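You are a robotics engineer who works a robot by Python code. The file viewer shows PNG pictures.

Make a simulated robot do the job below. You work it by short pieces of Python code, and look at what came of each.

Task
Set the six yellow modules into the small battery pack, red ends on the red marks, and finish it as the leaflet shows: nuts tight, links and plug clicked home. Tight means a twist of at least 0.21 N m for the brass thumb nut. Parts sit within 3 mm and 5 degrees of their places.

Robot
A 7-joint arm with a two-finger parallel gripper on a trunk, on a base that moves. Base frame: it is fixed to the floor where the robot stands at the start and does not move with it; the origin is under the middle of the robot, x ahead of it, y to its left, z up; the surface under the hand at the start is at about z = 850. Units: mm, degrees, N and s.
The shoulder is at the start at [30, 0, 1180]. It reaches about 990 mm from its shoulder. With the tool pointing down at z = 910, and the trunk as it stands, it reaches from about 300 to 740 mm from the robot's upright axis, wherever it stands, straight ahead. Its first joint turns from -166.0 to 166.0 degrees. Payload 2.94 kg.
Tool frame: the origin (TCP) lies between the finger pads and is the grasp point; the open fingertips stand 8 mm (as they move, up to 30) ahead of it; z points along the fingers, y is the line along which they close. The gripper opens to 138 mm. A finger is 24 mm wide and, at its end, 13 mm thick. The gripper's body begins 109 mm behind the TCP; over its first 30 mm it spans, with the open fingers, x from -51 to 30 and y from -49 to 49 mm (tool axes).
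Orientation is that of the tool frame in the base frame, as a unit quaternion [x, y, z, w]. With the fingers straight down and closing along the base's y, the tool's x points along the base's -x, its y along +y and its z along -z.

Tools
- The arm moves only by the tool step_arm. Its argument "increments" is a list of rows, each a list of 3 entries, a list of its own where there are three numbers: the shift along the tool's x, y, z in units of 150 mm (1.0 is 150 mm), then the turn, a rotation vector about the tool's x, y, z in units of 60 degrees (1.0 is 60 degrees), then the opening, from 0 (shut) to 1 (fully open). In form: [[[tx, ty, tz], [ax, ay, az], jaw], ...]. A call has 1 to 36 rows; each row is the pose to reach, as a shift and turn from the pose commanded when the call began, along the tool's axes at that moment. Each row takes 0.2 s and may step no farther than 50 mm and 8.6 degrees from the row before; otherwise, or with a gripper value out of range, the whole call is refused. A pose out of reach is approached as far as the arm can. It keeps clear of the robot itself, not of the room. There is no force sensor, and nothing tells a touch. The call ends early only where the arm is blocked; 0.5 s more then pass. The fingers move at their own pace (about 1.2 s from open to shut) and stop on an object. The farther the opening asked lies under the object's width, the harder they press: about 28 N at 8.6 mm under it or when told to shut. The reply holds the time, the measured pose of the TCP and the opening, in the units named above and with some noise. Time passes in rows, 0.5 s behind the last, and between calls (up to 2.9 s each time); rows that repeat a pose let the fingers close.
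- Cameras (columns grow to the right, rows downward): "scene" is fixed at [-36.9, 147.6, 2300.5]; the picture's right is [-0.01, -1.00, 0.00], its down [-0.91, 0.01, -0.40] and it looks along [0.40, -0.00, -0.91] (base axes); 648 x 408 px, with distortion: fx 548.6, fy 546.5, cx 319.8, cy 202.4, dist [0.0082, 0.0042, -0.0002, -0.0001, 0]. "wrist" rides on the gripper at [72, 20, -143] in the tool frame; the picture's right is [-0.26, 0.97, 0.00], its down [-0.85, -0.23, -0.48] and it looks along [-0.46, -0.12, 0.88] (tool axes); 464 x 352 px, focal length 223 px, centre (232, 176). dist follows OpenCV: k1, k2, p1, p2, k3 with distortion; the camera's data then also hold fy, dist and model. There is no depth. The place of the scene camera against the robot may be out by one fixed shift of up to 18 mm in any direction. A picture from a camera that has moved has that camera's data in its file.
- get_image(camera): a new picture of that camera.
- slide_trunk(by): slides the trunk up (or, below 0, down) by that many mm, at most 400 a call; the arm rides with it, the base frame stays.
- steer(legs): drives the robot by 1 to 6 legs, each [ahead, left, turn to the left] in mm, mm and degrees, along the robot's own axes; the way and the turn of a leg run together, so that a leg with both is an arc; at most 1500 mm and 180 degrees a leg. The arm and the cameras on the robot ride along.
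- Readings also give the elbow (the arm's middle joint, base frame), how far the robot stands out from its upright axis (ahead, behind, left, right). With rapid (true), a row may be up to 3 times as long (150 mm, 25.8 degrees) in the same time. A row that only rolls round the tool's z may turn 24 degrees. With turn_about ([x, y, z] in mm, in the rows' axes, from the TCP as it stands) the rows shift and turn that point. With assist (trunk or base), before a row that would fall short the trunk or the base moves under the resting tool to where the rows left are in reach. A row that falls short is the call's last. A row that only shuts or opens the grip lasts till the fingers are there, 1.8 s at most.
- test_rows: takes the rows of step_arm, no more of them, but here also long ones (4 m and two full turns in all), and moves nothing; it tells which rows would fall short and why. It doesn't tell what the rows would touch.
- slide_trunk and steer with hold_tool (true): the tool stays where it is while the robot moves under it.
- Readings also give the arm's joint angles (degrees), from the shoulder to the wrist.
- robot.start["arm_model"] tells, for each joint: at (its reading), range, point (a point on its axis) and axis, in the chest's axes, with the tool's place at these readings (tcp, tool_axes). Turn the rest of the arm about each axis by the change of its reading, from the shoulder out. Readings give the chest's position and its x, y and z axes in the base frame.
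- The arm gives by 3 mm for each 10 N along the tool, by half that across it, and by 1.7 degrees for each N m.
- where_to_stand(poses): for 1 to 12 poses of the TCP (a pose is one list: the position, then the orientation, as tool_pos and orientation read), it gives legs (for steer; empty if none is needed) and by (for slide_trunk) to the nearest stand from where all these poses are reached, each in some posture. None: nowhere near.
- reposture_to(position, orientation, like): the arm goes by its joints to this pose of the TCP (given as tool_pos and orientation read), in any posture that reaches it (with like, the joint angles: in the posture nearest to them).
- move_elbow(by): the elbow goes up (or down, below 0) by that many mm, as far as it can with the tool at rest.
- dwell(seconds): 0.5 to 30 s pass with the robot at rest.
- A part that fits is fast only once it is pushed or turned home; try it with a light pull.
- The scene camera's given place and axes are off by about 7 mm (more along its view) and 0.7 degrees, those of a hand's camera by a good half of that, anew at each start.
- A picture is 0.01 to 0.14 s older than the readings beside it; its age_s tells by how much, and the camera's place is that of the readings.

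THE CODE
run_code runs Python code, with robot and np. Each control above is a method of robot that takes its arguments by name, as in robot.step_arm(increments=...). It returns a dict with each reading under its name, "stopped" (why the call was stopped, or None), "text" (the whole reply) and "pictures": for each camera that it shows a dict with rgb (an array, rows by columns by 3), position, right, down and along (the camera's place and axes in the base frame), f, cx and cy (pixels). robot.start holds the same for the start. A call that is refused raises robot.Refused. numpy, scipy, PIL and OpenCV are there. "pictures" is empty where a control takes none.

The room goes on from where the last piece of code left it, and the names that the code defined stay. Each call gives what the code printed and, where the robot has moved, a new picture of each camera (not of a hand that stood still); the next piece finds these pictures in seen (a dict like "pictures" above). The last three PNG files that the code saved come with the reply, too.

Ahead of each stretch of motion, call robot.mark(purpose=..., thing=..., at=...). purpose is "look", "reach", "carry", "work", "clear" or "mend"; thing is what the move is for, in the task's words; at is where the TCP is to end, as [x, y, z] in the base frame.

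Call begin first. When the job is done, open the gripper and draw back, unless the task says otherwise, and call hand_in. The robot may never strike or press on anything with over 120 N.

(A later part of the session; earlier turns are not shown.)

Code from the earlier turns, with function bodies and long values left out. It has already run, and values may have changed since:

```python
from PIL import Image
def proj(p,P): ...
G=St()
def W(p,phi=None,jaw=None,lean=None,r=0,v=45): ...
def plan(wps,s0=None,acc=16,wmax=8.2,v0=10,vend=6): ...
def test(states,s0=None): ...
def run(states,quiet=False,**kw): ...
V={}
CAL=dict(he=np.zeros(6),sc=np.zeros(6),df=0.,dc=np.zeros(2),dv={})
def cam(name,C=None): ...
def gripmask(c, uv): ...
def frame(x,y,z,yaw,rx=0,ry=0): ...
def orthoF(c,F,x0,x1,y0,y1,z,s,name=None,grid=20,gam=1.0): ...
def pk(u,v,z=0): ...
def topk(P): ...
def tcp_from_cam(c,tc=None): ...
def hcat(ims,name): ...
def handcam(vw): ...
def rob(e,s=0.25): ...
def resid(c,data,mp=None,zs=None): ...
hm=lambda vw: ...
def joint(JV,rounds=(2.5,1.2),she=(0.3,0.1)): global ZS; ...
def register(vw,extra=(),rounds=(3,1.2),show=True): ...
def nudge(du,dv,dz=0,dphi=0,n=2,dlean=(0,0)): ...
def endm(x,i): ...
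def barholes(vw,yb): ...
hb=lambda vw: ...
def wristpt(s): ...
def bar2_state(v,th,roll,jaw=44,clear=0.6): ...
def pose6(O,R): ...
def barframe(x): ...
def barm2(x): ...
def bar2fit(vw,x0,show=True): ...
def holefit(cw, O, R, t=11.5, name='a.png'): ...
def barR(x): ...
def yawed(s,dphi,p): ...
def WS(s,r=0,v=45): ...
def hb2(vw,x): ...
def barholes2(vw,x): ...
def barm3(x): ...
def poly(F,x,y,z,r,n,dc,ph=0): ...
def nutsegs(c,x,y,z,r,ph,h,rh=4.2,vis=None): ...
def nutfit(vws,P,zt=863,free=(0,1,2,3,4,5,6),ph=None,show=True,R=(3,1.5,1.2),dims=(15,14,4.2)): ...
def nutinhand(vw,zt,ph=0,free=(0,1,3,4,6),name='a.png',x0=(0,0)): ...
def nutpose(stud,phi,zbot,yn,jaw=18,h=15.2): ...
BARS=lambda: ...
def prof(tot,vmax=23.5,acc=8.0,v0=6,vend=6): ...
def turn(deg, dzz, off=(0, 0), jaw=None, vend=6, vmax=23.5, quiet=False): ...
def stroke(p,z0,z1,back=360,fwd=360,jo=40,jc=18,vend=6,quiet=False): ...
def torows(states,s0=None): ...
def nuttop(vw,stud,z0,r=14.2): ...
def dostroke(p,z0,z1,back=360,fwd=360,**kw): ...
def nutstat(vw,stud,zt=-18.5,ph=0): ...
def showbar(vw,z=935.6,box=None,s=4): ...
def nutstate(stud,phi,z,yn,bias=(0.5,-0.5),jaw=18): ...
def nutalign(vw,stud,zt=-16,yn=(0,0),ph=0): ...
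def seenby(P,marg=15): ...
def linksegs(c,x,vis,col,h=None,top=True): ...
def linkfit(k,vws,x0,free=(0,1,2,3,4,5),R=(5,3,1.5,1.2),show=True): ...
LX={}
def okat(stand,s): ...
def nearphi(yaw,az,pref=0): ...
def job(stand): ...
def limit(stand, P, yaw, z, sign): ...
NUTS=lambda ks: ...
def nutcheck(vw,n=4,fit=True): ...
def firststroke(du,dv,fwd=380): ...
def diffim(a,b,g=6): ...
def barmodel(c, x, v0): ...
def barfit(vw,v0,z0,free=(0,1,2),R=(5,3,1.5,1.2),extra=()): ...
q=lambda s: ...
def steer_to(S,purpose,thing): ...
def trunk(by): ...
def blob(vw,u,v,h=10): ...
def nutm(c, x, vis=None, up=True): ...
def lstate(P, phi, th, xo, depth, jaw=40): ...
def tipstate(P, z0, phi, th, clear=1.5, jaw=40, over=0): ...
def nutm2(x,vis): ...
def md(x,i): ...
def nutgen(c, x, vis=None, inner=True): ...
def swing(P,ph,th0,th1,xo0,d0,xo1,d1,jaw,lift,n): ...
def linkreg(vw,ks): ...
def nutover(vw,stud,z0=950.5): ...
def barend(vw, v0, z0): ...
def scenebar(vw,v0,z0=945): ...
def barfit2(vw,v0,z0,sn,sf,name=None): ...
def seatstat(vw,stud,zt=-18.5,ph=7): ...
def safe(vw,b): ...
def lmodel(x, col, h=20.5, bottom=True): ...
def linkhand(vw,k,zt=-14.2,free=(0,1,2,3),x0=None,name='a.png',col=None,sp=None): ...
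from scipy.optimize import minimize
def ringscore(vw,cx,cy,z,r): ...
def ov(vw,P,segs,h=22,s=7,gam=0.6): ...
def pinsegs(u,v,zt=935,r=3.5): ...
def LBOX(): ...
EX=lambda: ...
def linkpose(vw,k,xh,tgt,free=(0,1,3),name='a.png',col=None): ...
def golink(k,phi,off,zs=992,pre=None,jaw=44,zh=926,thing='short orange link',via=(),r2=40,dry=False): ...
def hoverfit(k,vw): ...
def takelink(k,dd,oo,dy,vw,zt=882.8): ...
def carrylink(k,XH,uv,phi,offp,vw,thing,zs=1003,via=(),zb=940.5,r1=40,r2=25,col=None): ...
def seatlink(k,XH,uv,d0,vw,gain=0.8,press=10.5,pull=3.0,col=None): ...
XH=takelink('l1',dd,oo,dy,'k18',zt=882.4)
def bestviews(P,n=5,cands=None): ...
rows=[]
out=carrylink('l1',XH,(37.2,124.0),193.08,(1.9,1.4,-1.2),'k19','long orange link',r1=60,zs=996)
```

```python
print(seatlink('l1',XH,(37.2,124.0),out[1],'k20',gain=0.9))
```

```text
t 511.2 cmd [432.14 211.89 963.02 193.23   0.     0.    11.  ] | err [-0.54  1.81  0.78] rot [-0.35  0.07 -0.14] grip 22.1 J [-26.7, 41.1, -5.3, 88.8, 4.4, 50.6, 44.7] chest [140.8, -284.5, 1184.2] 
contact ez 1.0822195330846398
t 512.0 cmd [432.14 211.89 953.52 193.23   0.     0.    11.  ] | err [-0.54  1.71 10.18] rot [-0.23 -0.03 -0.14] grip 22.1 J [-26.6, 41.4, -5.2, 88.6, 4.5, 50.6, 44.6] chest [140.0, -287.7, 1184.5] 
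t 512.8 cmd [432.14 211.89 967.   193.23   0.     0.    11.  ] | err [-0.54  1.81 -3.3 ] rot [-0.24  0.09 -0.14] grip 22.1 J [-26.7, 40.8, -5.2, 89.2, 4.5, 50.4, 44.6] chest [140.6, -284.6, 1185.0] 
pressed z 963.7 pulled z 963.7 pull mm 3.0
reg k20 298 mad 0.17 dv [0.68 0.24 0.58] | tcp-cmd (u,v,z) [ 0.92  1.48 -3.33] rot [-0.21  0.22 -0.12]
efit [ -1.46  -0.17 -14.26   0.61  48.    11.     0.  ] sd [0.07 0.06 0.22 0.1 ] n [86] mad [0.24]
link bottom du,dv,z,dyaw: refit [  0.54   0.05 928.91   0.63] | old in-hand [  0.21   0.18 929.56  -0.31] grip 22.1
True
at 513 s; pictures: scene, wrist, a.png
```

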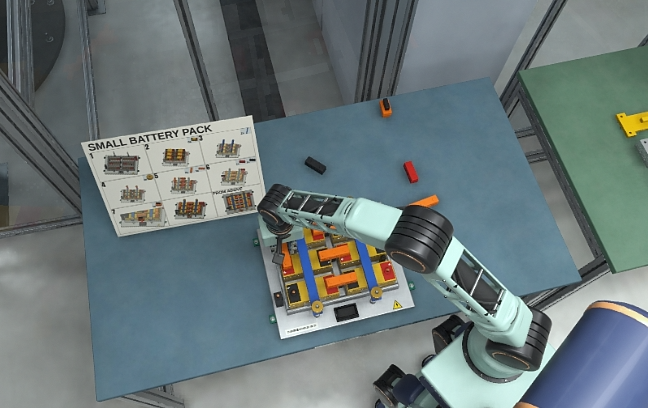

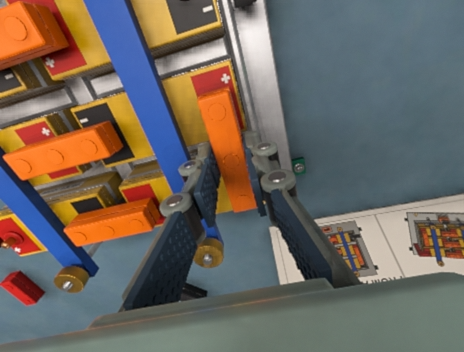

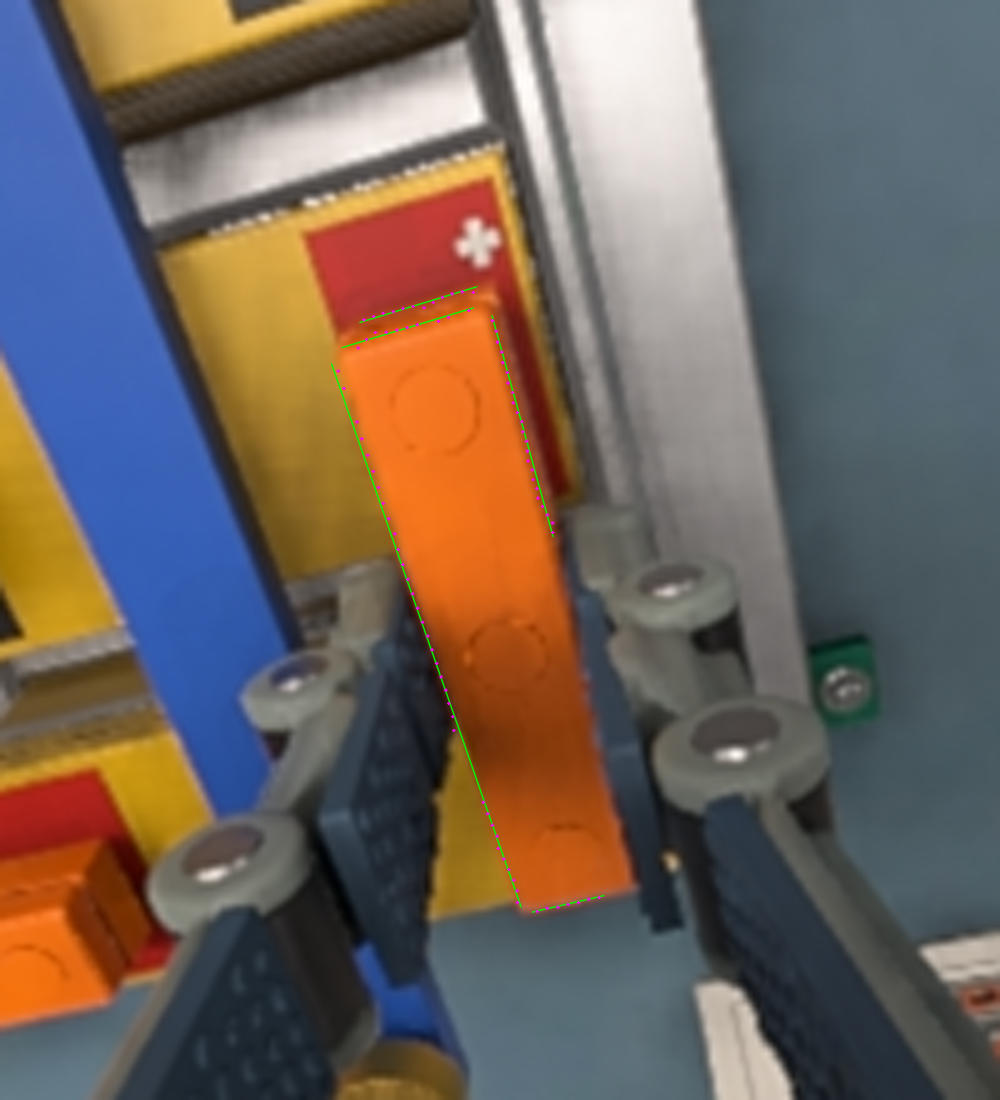

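```python
G.links.append((37.3,124.1,0,48))
def golink(k,phi,off,zs=992,pre=None,jaw=44,zh=926,thing='short orange link',via=(),r2=40,dry=False,jo=33):
    L=LX[k]; tg=np.r_[L[:2],zh]-off; c=G.cmd.copy()
    s=c.copy(); s[2]=c[2]-3.0 if pre is None else pre; s[6]=jo
    st=plan([W([c[0],c[1],zs+6],r=12)]+list(via)+[W([tg[0],tg[1],zs],phi,jaw,r=r2),W(tg,phi,jaw)],s0=s)
    r=test(np.vstack([s,st]))
    if dry or 'every row' not in r['text']: print(np.round([np.r_[topk(q[:3]),q[3]] for q in st],0)); return False
    robot.mark(purpose='clear',thing=G.held,at=[float(c[0]),float(c[1]),float(zs)])
    run([s],quiet=True)
    assert G.last['grip_width']>jo-4,G.last['grip_width']
    robot.mark(purpose='reach',thing=thing,at=[float(L[0]),float(L[1]),883.0])
    run(st); return True
if golink('l2',291.7,np.array([0.0,0.8,-0.5]),thing='long orange link'): dd,oo,dy=hoverfit('l2','k21')
```

```text
17 rows: every row is in reach
t 517.3 cmd [ 596.51 -174.28  926.5   291.7     0.      0.     44.  ] | err [ 1.29  0.58 -1.4 ] rot [0.03 0.25 0.06] grip 43.5 J [32.7, 32.7, 8.5, 113.9, -8.0, 34.1, -92.8] chest [140.4, -285.0, 1185.5] 
efit [ 596.13 -172.94  869.    -68.43   48.     11.  ] sd [0.04 0.05 0.07] n [161] mad [0.19]
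link-tcp [ -2.18   1.15 -56.89] tcp-cmd [ 1.8   0.19 -0.61] dyaw -0.23116380733165443 rot [0.05 0.17 0.1 ]
at 517 s; pictures: scene, wrist, a.png
```

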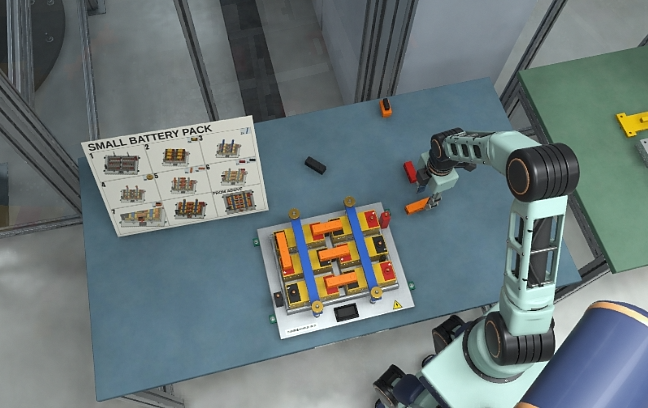

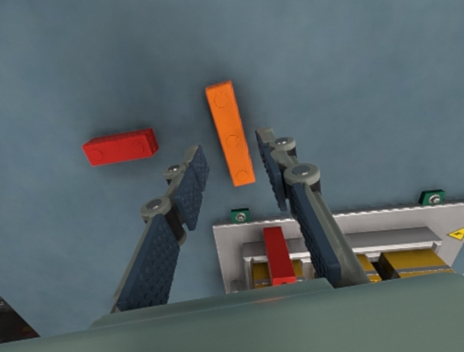

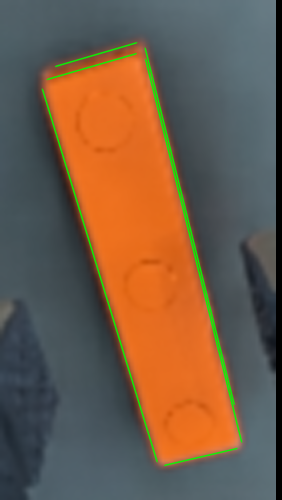

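```python
XH=takelink('l2',dd,oo,dy,'k22',zt=882.6); print(XH)
```

```text
4 rows: every row is in reach
t 519.0 cmd [ 594.33 -173.13  883.21  291.47    0.      0.     11.  ] | err [-0.13  2.93 -0.21] rot [ 0.    0.   -0.12] grip 22.0 J [31.2, 37.9, 7.1, 114.4, -9.3, 28.2, -90.9] chest [140.4, -284.9, 1185.5] 
tcp z 882.9774332430368
efit [  1.8   -0.32 -13.98  -0.16  48.    11.     0.  ] sd [0.05 0.04 0.08] n [97] mad [0.23]
efit [  1.93  -0.49 -13.24  -0.14  48.    11.     0.  ] sd [0.06 0.06 0.23 0.08] n [98] mad [0.22]
[  1.87  -0.41 -13.61  -0.15  48.    11.     0.  ]
at 519 s; pictures: scene, wrist, a.png
```

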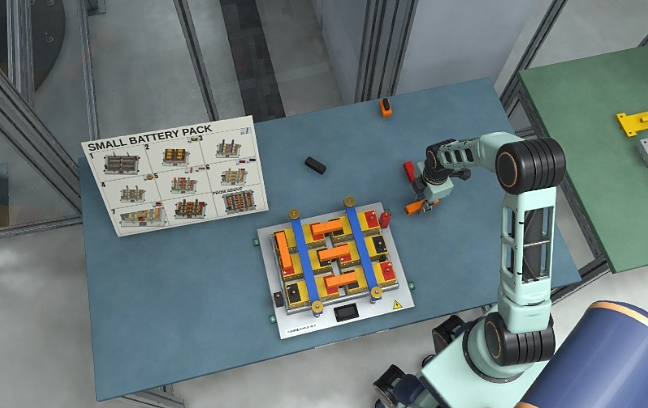

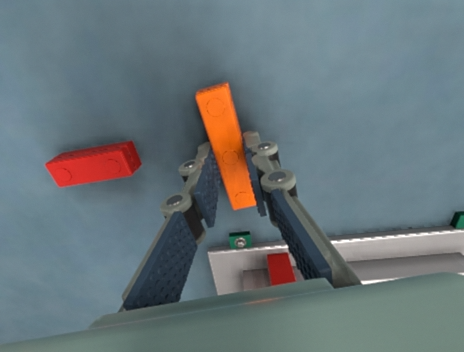

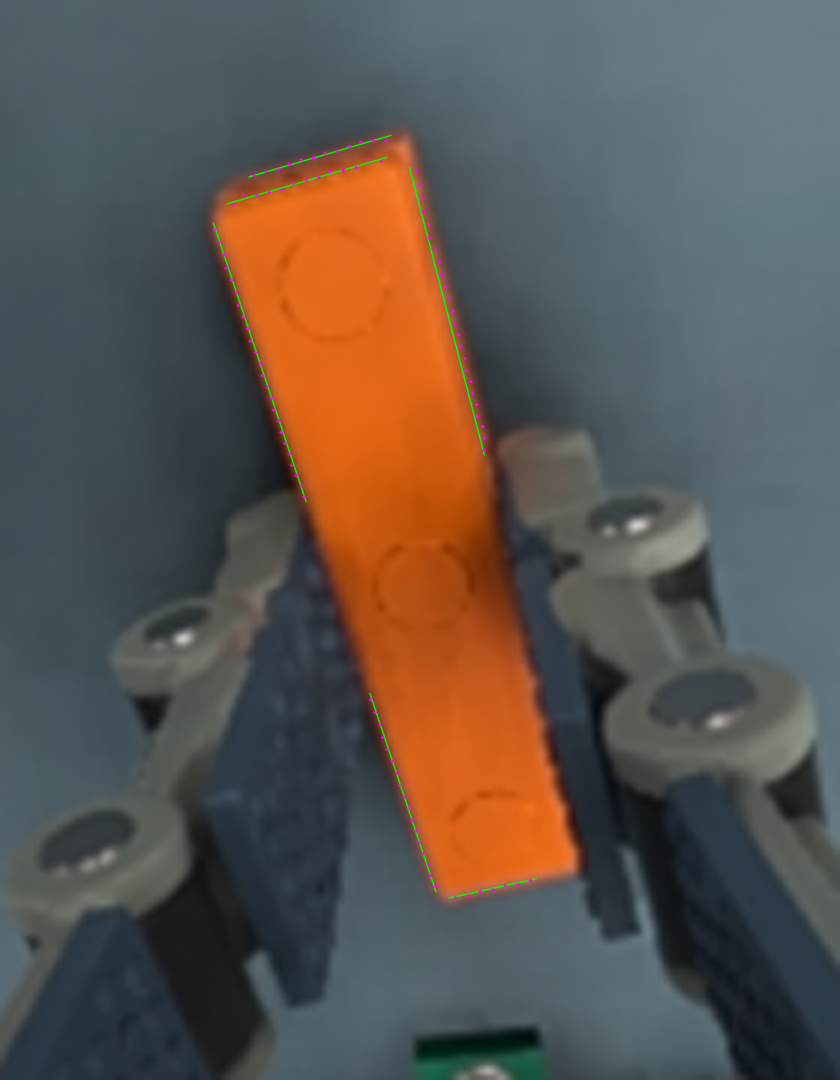

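```python
out=carrylink('l2',XH,(-36.9,-124.0),193.08,(1.2,1.4,-0.8),'k23','long orange link',r1=70,zs=996)
```

```text
17 rows: every row is in reach
t 522.9 cmd [418.44 -46.09 975.41 193.23   0.     0.    11.  ] | err [-0.04  4.09 -1.11] rot [-0.23 -0.03  0.21] grip 22.0 J [-5.3, 14.5, -1.8, 133.2, 0.6, 32.4, 27.4] chest [140.4, -285.1, 1185.5] 
reg k23 248 mad 0.15 dv [ 0.74 -0.78  0.24] | tcp-cmd (u,v,z) [ 0.79  2.36 -1.17] rot [-0.21 -0.02  0.2 ]
efit [  1.52  -0.2  -13.61  -0.34  48.    11.     0.  ] sd [0.07 0.05 0.11] n [91] mad [0.37]
link bottom du,dv,z,dyaw: refit [ -0.06   0.77 940.13   0.01] | old in-hand [ -0.4    0.97 940.12   0.2 ] grip 22.0
at 523 s; pictures: scene, wrist, a.png
```

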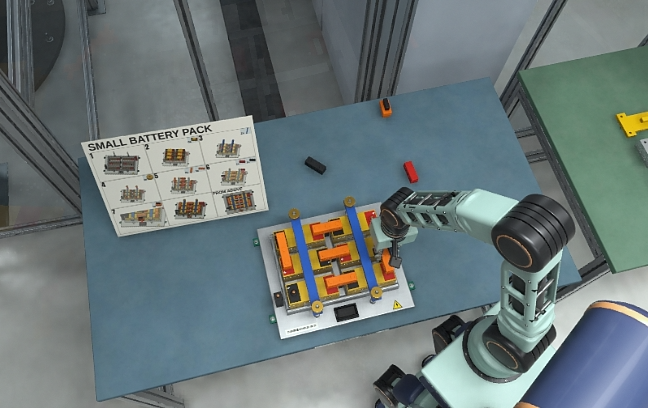

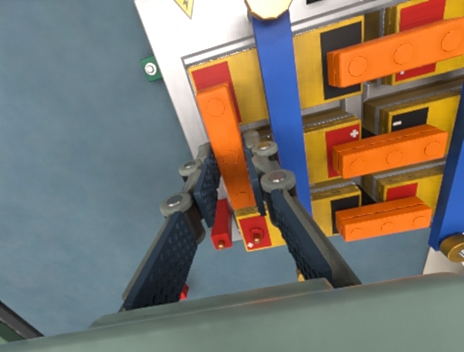

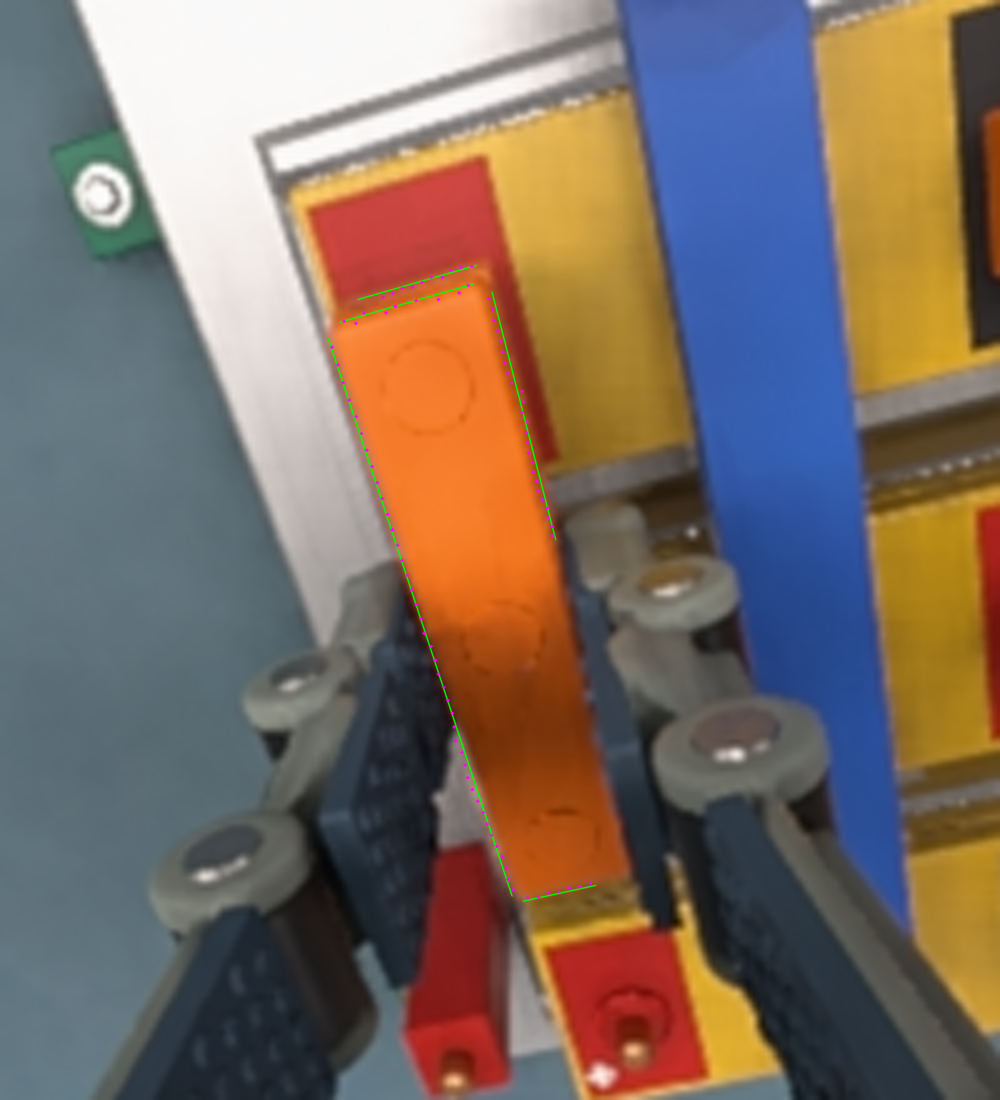

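```python
print(seatlink('l2',XH,(-36.9,-124.0),out[1],'k24',gain=0.7))
```

```text
t 523.8 cmd [418.87 -46.69 963.28 193.09   0.     0.    11.  ] | err [ 0.23  3.99 -0.08] rot [-0.21 -0.14 -0.23] grip 22.0 J [-5.1, 16.1, -1.9, 133.6, 0.9, 30.3, 27.4] chest [140.6, -284.5, 1185.4] 
contact ez 1.0244652989878205
t 524.6 cmd [418.87 -46.69 953.78 193.09   0.     0.    11.  ] | err [0.23 3.89 9.42] rot [-0.1  -0.13 -0.23] grip 22.0 J [-5.0, 16.6, -1.9, 133.3, 1.0, 30.2, 27.4] chest [139.1, -286.6, 1185.8] 
t 525.4 cmd [418.87 -46.69 967.31 193.09   0.     0.    11.  ] | err [ 0.23  3.99 -4.11] rot [-0.1  -0.13 -0.23] grip 22.0 J [-5.1, 16.0, -1.9, 133.7, 0.9, 30.2, 27.4] chest [140.3, -283.0, 1184.1] 
pressed z 963.2 pulled z 963.2 pull mm 3.0
reg k24 256 mad 0.16 dv [0.31 1.02 0.4 ] | tcp-cmd (u,v,z) [ 1.33  2.22 -4.45] rot [-0.05 -0.11 -0.1 ]
efit [  1.35   0.37 -14.1   -0.57  48.    11.     0.  ] sd [0.08 0.06 0.23 0.09] n [93] mad [0.35]
link bottom du,dv,z,dyaw: refit [  1.    -0.5  928.26  -0.66] | old in-hand [  0.48   0.27 928.75  -0.24] grip 22.0
True
at 525 s; pictures: scene, wrist, a.png
```

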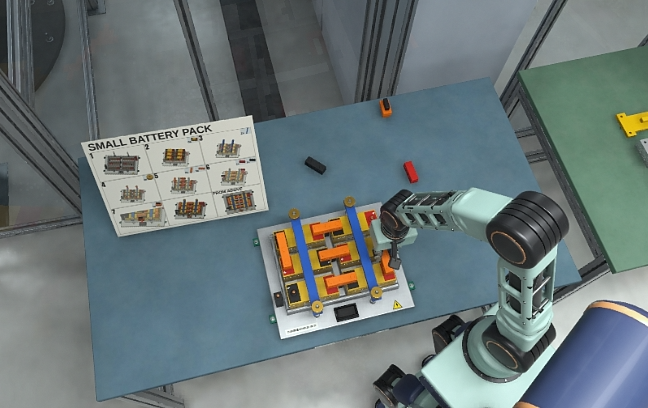

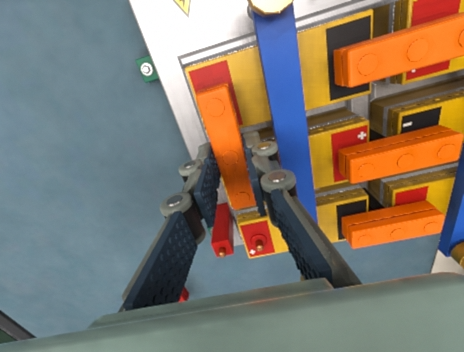

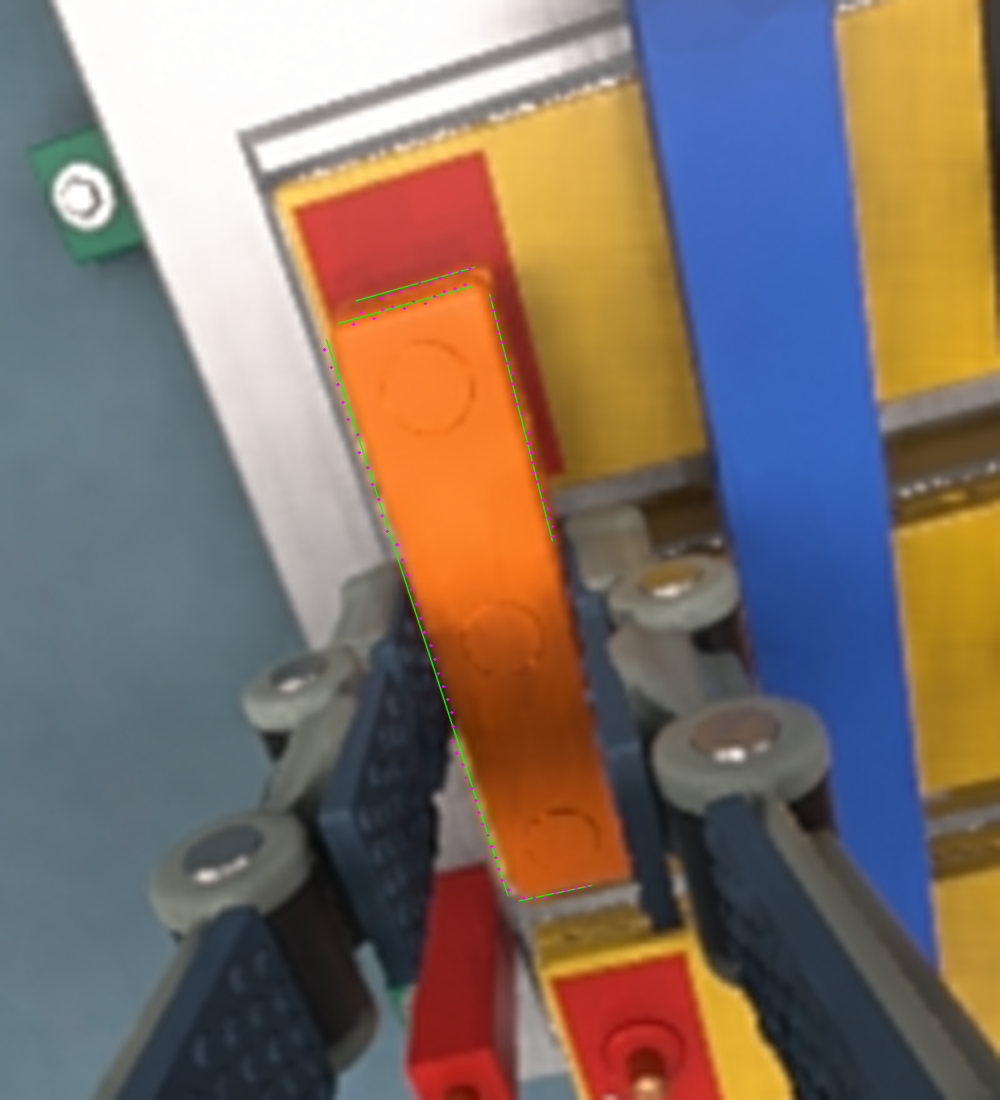

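```python
G.links.append((-36.7,-123.9,0,48))
if golink('red',196.1,np.array([0.3,1.5,-0.8]),thing='red link',r2=60): dd,oo,dy=hoverfit('red','k25')
```

```text
12 rows: every row is in reach
t 529.0 cmd [ 701.59 -152.41  926.8   196.1     0.      0.     44.  ] | err [ 0.01 -0.29 -0.9 ] rot [ 0.11  0.02 -0.36] grip 43.0 J [22.0, 44.4, -5.5, 90.0, 5.3, 45.8, -7.6] chest [140.3, -283.9, 1184.5] 
efit [ 703.34 -150.17  869.   -163.41   31.     11.  ] sd [0.07 0.05 0.15] n [145] mad [0.49]
link-tcp [  0.17   2.44 -56.38] tcp-cmd [ 1.59 -0.2  -1.42] dyaw 0.7865260528768658 rot [ 0.01 -0.06 -0.3 ]
at 529 s; pictures: scene, wrist, a.png
```

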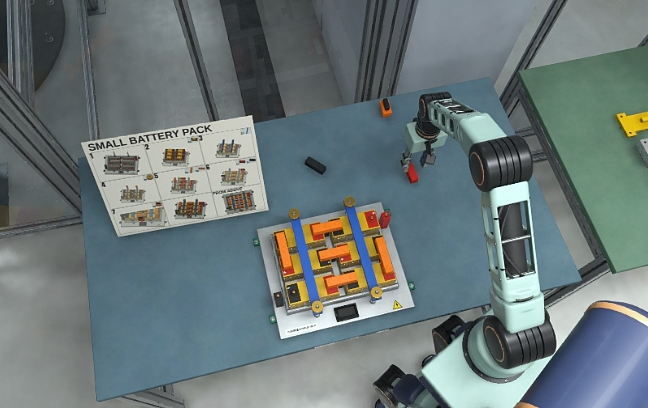

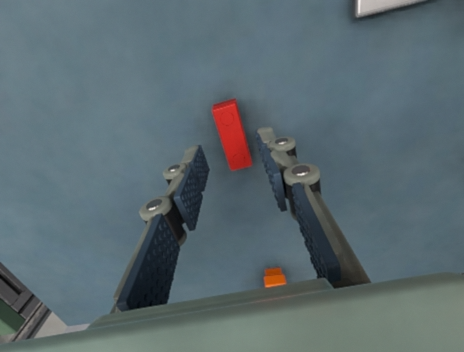

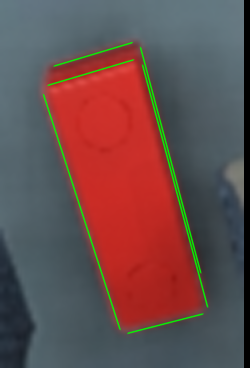

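```python
XH=takelink('red',dd*np.array([1,0.8,1]),oo,dy*0.7,'k26',zt=882.6); print(XH)
for cx in (20,-20):
    s=minimize(lambda p:-ringscore('k26',p[0],p[1],XH[2],p[2]),[cx+XH[0],0,6],method='Nelder-Mead',options=dict(initial_simplex=np.array([cx+XH[0],0,6])+np.r_[np.zeros((1,3)),np.eye(3)*.6])); print(s.x,s.fun)
hcat([orthoF(handcam('k26'),frame(0,0,0,0),-45,45,-25,25,XH[2],8,grid=10,gam=0.7)],'b.png')
```

```text
4 rows: every row is in reach
t 530.7 cmd [ 701.76 -150.46  884.02  196.65    0.      0.     11.  ] | err [-0.36  1.46 -0.52] rot [-0.02  0.11 -0.1 ] grip 22.0 J [22.1, 48.9, -4.9, 89.8, 5.5, 41.6, -8.1] chest [140.4, -283.9, 1184.5] 
tcp z 882.806184995296
efit [ -0.51  -0.64 -13.81   0.23  31.    11.     0.  ] sd [0.07 0.06 0.15] n [55] mad [0.28]
efit [ -1.04  -0.23 -16.38   0.08  31.    11.     0.  ] sd [0.11 0.07 0.3  0.14] n [52] mad [0.13]
[ -0.78  -0.43 -15.09   0.15  31.    11.     0.  ]
[19.08  0.05  5.99] -4.13952303951078
[-21.07   0.1    5.77] -3.1524072013436464
at 531 s; pictures: scene, wrist, a.png, b.png
```

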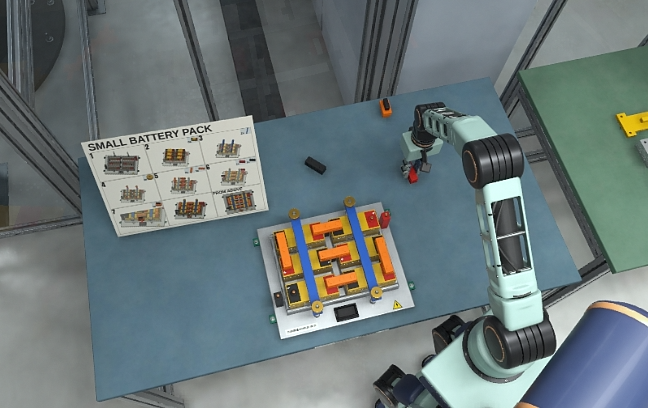

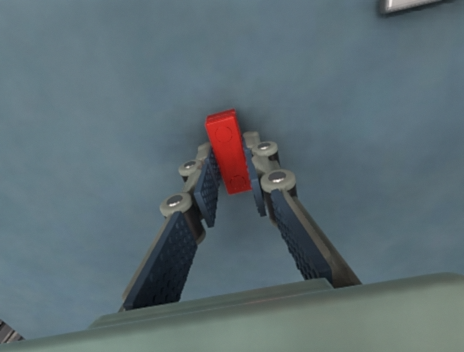

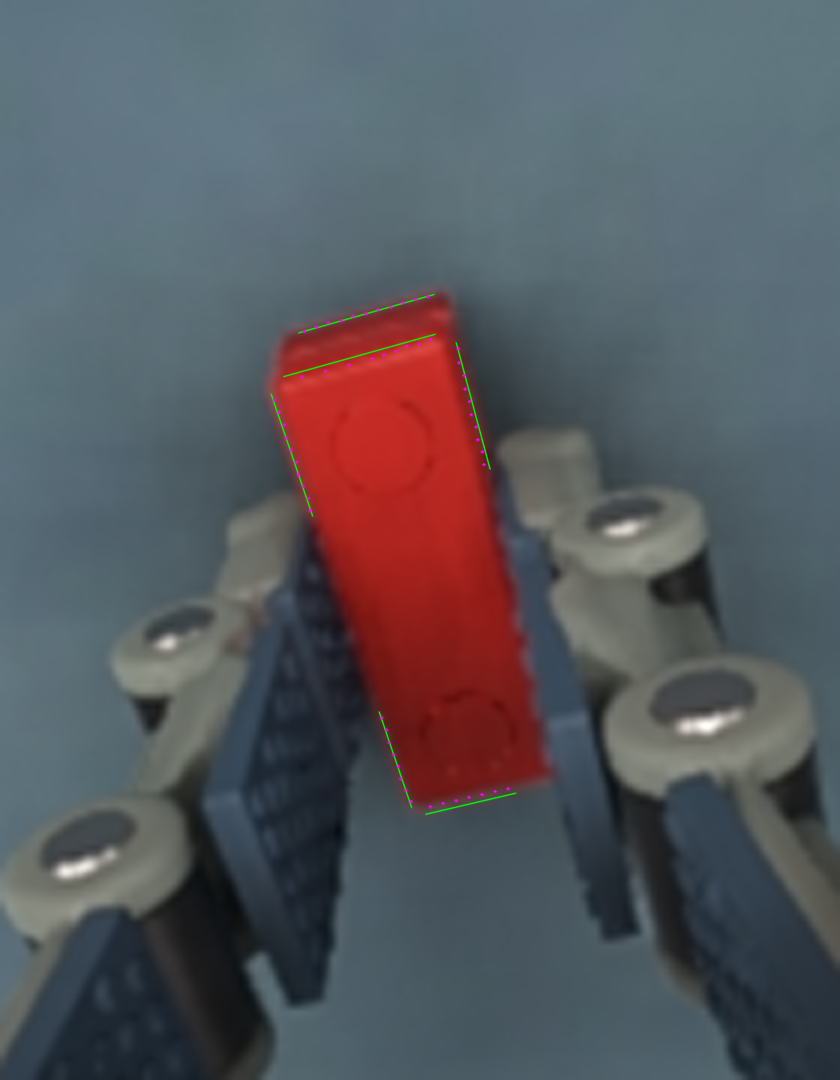

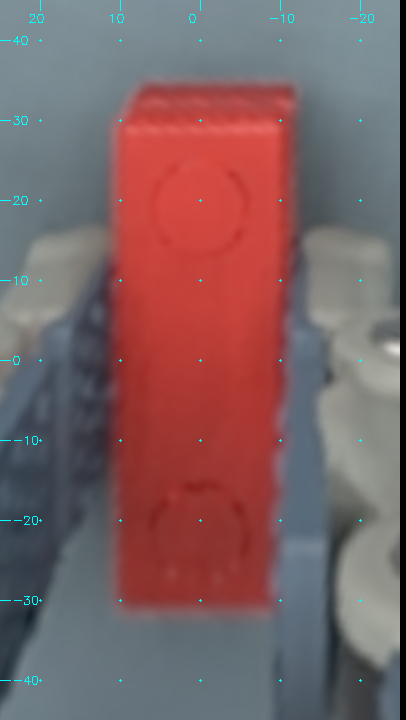

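```python
XH=np.array([-0.35,-0.27,-13.7,-0.3,30.6,10.7,0])
out=carrylink('red',XH,(74.3,-144.0),283.08,(1.8,1.0,-1.0),'k27','red link',r1=60,zs=992)
```

```text
15 rows: every row is in reach
t 534.2 cmd [528.93 -40.64 975.7  283.38   0.     0.    11.  ] | err [-0.03  1.64 -0.1 ] rot [0.05 0.25 0.02] grip 22.0 J [19.3, 25.8, 15.9, 115.6, -10.5, 40.1, -62.3] chest [140.2, -284.0, 1184.5] 
reg k27 185 mad 0.12 dv [ 0.22 -0.19 -0.18] | tcp-cmd (u,v,z) [ 1.58  0.76 -1.24] rot [0.05 0.11 0.02]
efit [ -0.97  -0.46 -13.7   -0.19  30.6   10.7    0.  ] sd [0.07 0.04 0.14] n [64] mad [0.18]
link bottom du,dv,z,dyaw: refit [ -0.63   0.4  940.26   0.13] | old in-hand [ -0.43  -0.21 940.26   0.02] grip 22.0
at 534 s; pictures: scene, wrist, a.png
```

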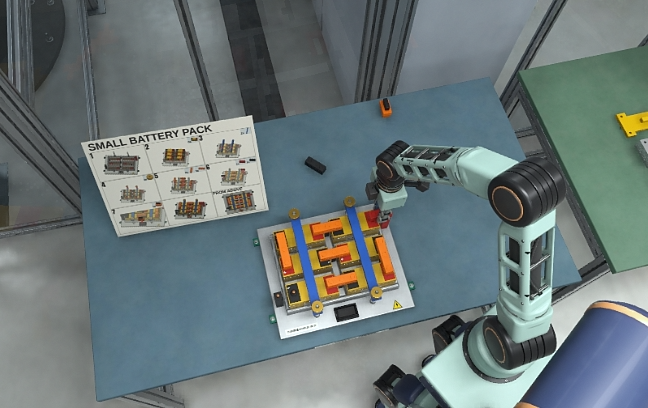

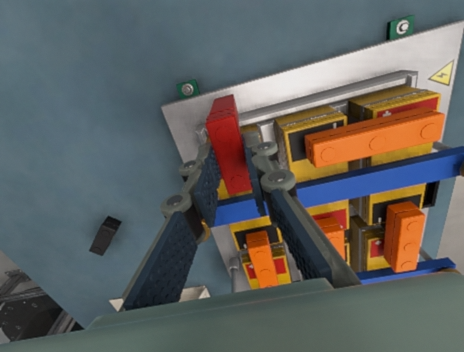

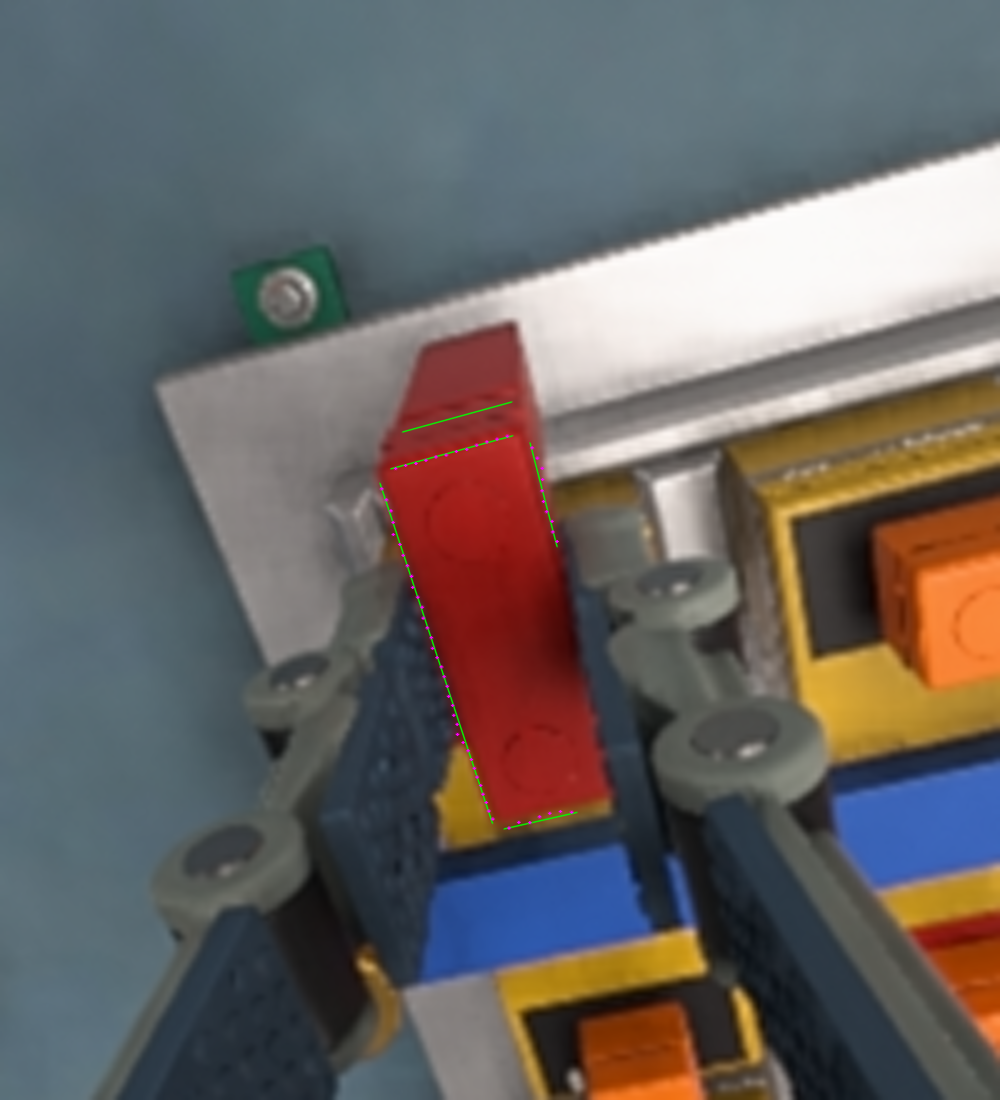

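```python
print(seatlink('red',XH,(74.3,-144.0),(out[0]+out[1])/2,'k28',gain=0.8))
```

```text
t 535.0 cmd [529.36 -40.62 963.44 283.32   0.     0.    11.  ] | err [1.14 3.32 0.46] rot [0.07 0.09 0.07] grip 22.0 J [18.9, 27.1, 15.5, 115.7, -11.1, 38.6, -61.8] chest [140.0, -284.1, 1184.6] 
contact ez 0.5577632375304802
t 535.8 cmd [529.36 -40.62 953.94 283.32   0.     0.    11.  ] | err [-0.26  1.62  9.96] rot [ 0.09 -0.07  0.  ] grip 22.0 J [18.6, 27.4, 15.3, 115.6, -11.4, 38.4, -61.5] chest [138.4, -284.7, 1186.2] 
t 536.6 cmd [529.36 -40.62 967.   283.32   0.     0.    11.  ] | err [-0.26  1.62 -3.1 ] rot [0. 0. 0.] grip 22.0 J [18.7, 26.9, 15.4, 116.1, -11.3, 38.4, -61.6] chest [140.9, -285.4, 1184.1] 
pressed z 963.9 pulled z 963.9 pull mm 3.0
reg k28 178 mad 0.12 dv [1.17 1.21 0.01] | tcp-cmd (u,v,z) [ 1.51  1.32 -3.38] rot [-0.09 -0.1   0.  ]
efit [ -1.29  -0.26 -14.86  -0.09  30.6   10.7    0.  ] sd [0.16 0.1  0.56 0.14] n [62] mad [0.14]
link bottom du,dv,z,dyaw: refit [  0.05   1.13 928.26   0.15] | old in-hand [  0.04   0.19 929.42  -0.06] grip 22.0
True
at 537 s; pictures: scene, wrist, a.png
```

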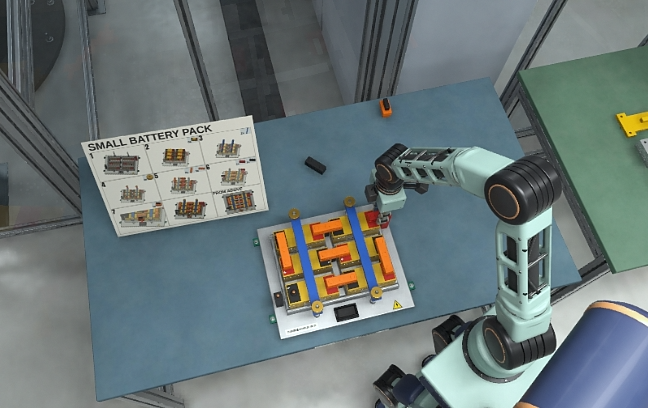

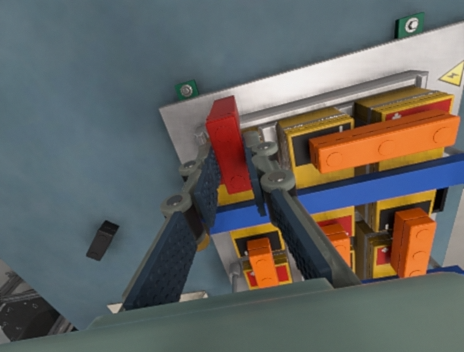

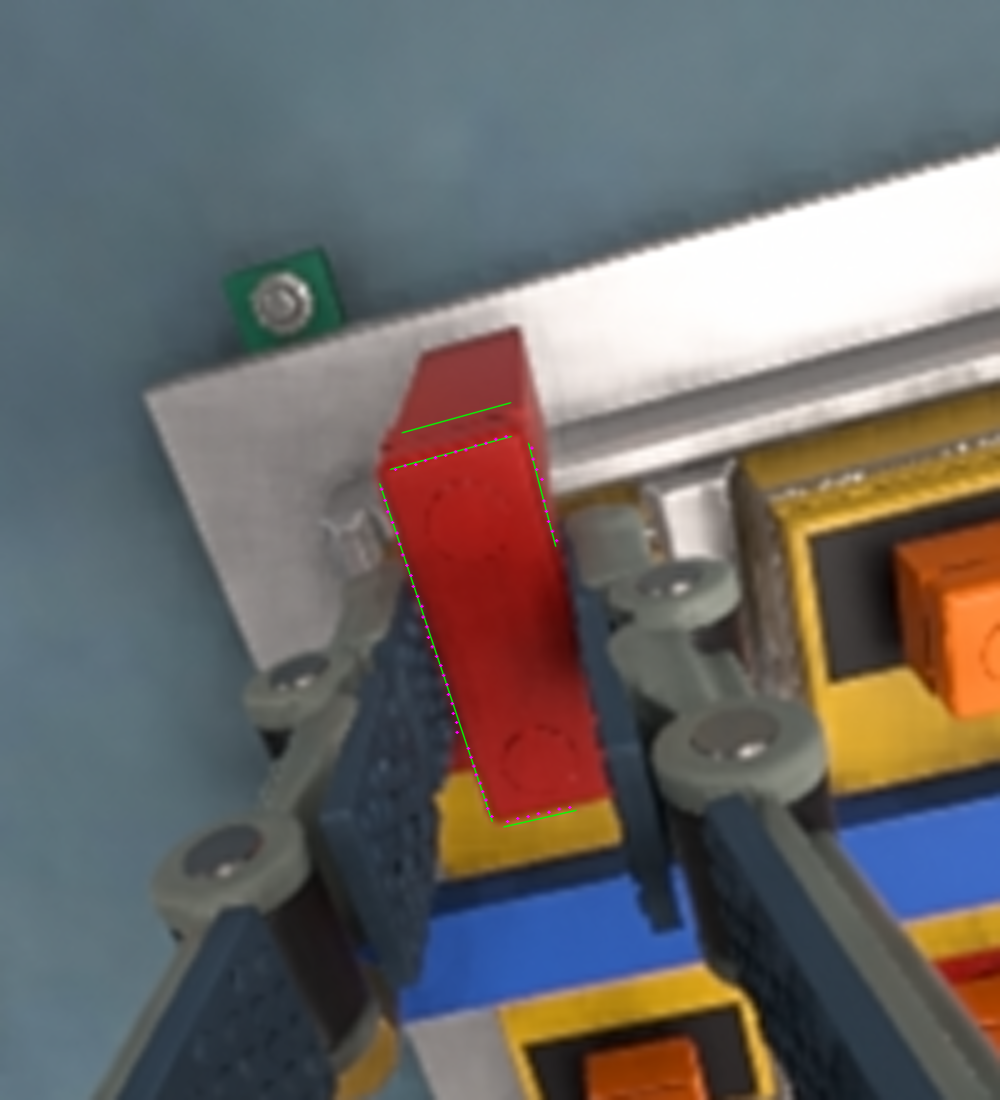

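```python
G.links.append((74.3,-143.9,90,31))
if golink('blk',235.0,np.array([0.6,1.0,-1.0]),thing='black link',zs=996,r2=50): dd,oo,dy=hoverfit('blk','k29')
```

```text
11 rows: every row is in reach
t 540.2 cmd [724.85 126.99 927.   235.     0.     0.    44.  ] | err [-0.25  3.41  0.  ] rot [-0.31  0.1   0.03] grip 43.7 J [3.9, 68.9, 4.1, 40.7, -4.3, 70.8, -18.1] chest [140.5, -285.6, 1184.6] 
efit [ 725.38  128.33  869.   -124.71   31.     11.  ] sd [0.06 0.07 0.16] n [109] mad [0.37]
link-tcp [ -0.84  -0.67 -55.73] tcp-cmd [ 1.37  2.01 -2.27] dyaw 0.2515157214356236 rot [-0.46  0.09  0.03]
at 540 s; pictures: scene, wrist, a.png
```

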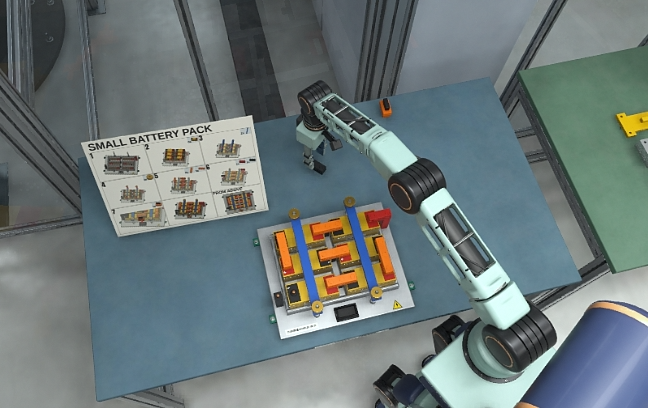

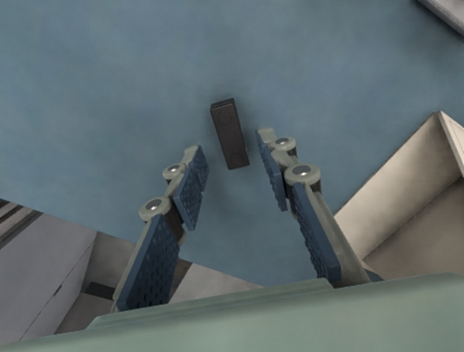

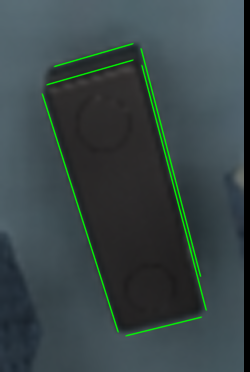

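```python
XH=takelink('blk',dd,oo,dy,'k30',zt=882.4); print(XH)
a_,Ra=tcp_from_cam(cam('k30')); zt=869.1-a_[2]
for cx in (20,-20):
    s=minimize(lambda p:-ringscore('k30',p[0],p[1],zt,p[2]),[cx+XH[0],0,6],method='Nelder-Mead',options=dict(initial_simplex=np.array([cx+XH[0],0,6])+np.r_[np.zeros((1,3)),np.eye(3)*.6])); print(s.x,s.fun)
hcat([orthoF(handcam('k30'),frame(0,0,0,0),-45,45,-25,25,zt,8,grid=10,gam=0.5)],'b.png')
```

```text
4 rows: every row is in reach
t 541.7 cmd [724.01 126.32 884.67 235.25   0.     0.    11.  ] | err [ 0.69  2.38 -0.47] rot [-0.36  0.2  -0.23] grip 21.7 J [4.0, 72.0, 4.0, 41.3, -4.3, 67.2, -18.2] chest [140.4, -285.7, 1184.6] 
tcp z 883.0188813287139
efit [ -1.18  -0.64 -14.02  -0.19  31.    11.     0.  ] sd [0.07 0.06 0.14] n [54] mad [0.17]
efit [ -1.64  -0.22 -16.32  -0.29  31.    11.     0.  ] sd [0.11 0.07 0.29 0.13] n [52] mad [0.09]
[ -1.41  -0.43 -15.17  -0.24  31.    11.     0.  ]
[18.93 -0.28  5.85] -2.1842502031056936
[-21.42  -0.08   5.81] -2.6413009755945493
at 542 s; pictures: scene, wrist, a.png, b.png
```

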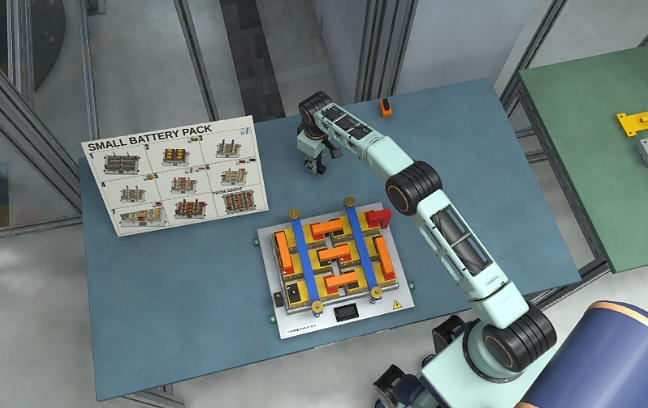

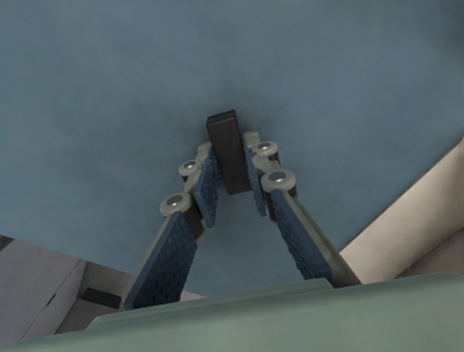

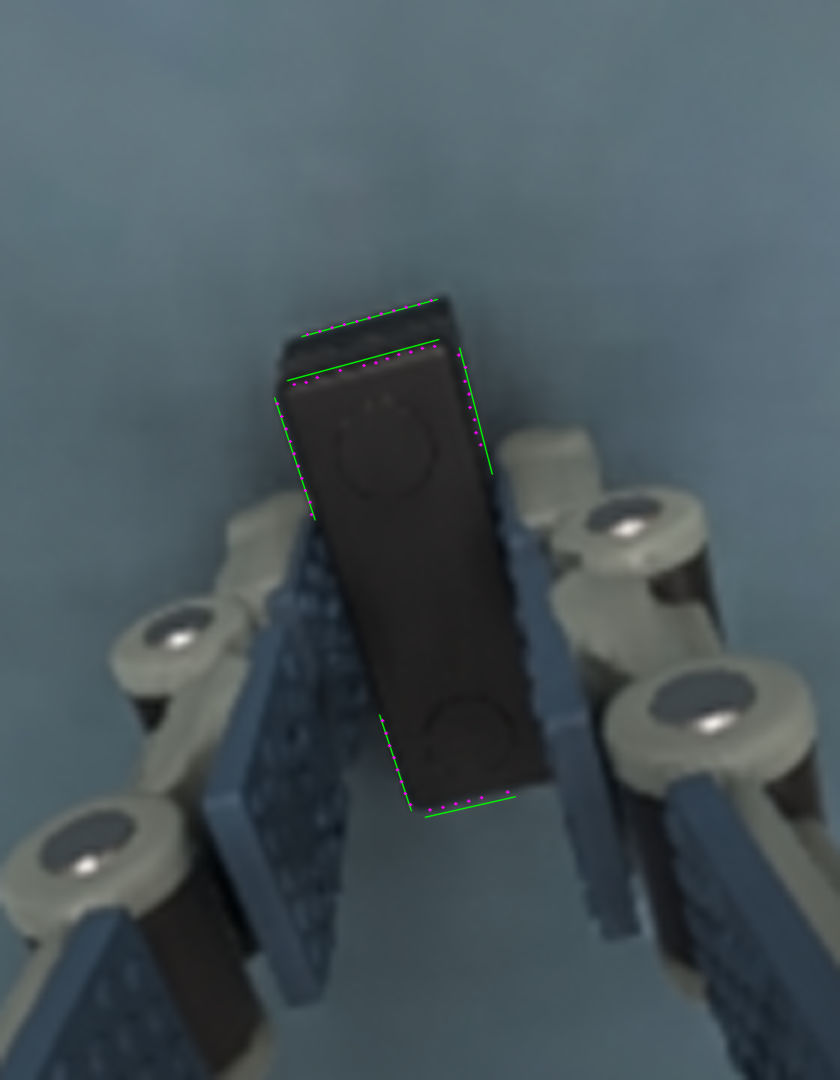

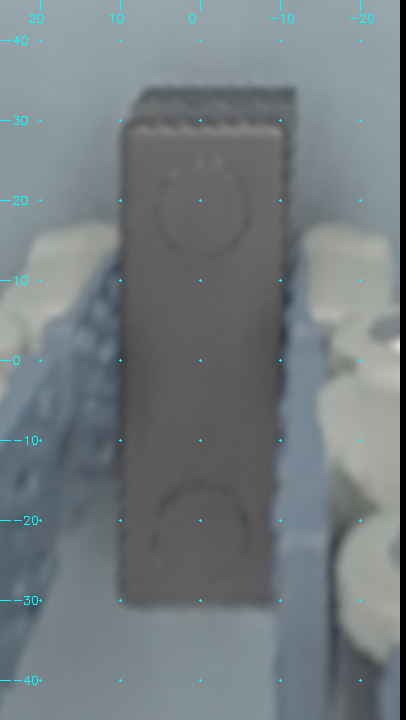

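```python
XH=np.array([-1.25,-0.33,-13.9,-0.3,30.3,10.5,0])
out=carrylink('blk',XH,(-73.8,144.1),283.08,(2.4,1.3,-1.2),'k31','black link',r1=65,zs=1004)
```

```text
14 rows: every row is in reach
t 545.0 cmd [319.22 205.18 976.1  283.38   0.     0.    11.  ] | err [ 1.78  3.92 -0.6 ] rot [-0.16 -0.02 -0.4 ] grip 21.7 J [-21.0, 34.4, 17.0, 101.0, -13.0, 46.7, -21.1] chest [140.5, -285.7, 1184.6] 
reg k31 220 mad 0.20 dv [ 0.29 -0.28  1.63] | tcp-cmd (u,v,z) [ 3.16  1.69 -1.49] rot [-0.07  0.13 -0.39]
efit [ -1.25  -0.29 -13.9   -0.35  30.3   10.5    0.  ] sd [0.06 0.05 0.14] n [59] mad [0.15]
link bottom du,dv,z,dyaw: refit [  0.59   0.35 940.21  -0.45] | old in-hand [  0.55   0.35 940.21  -0.39] grip 21.7
at 545 s; pictures: scene, wrist, a.png
```

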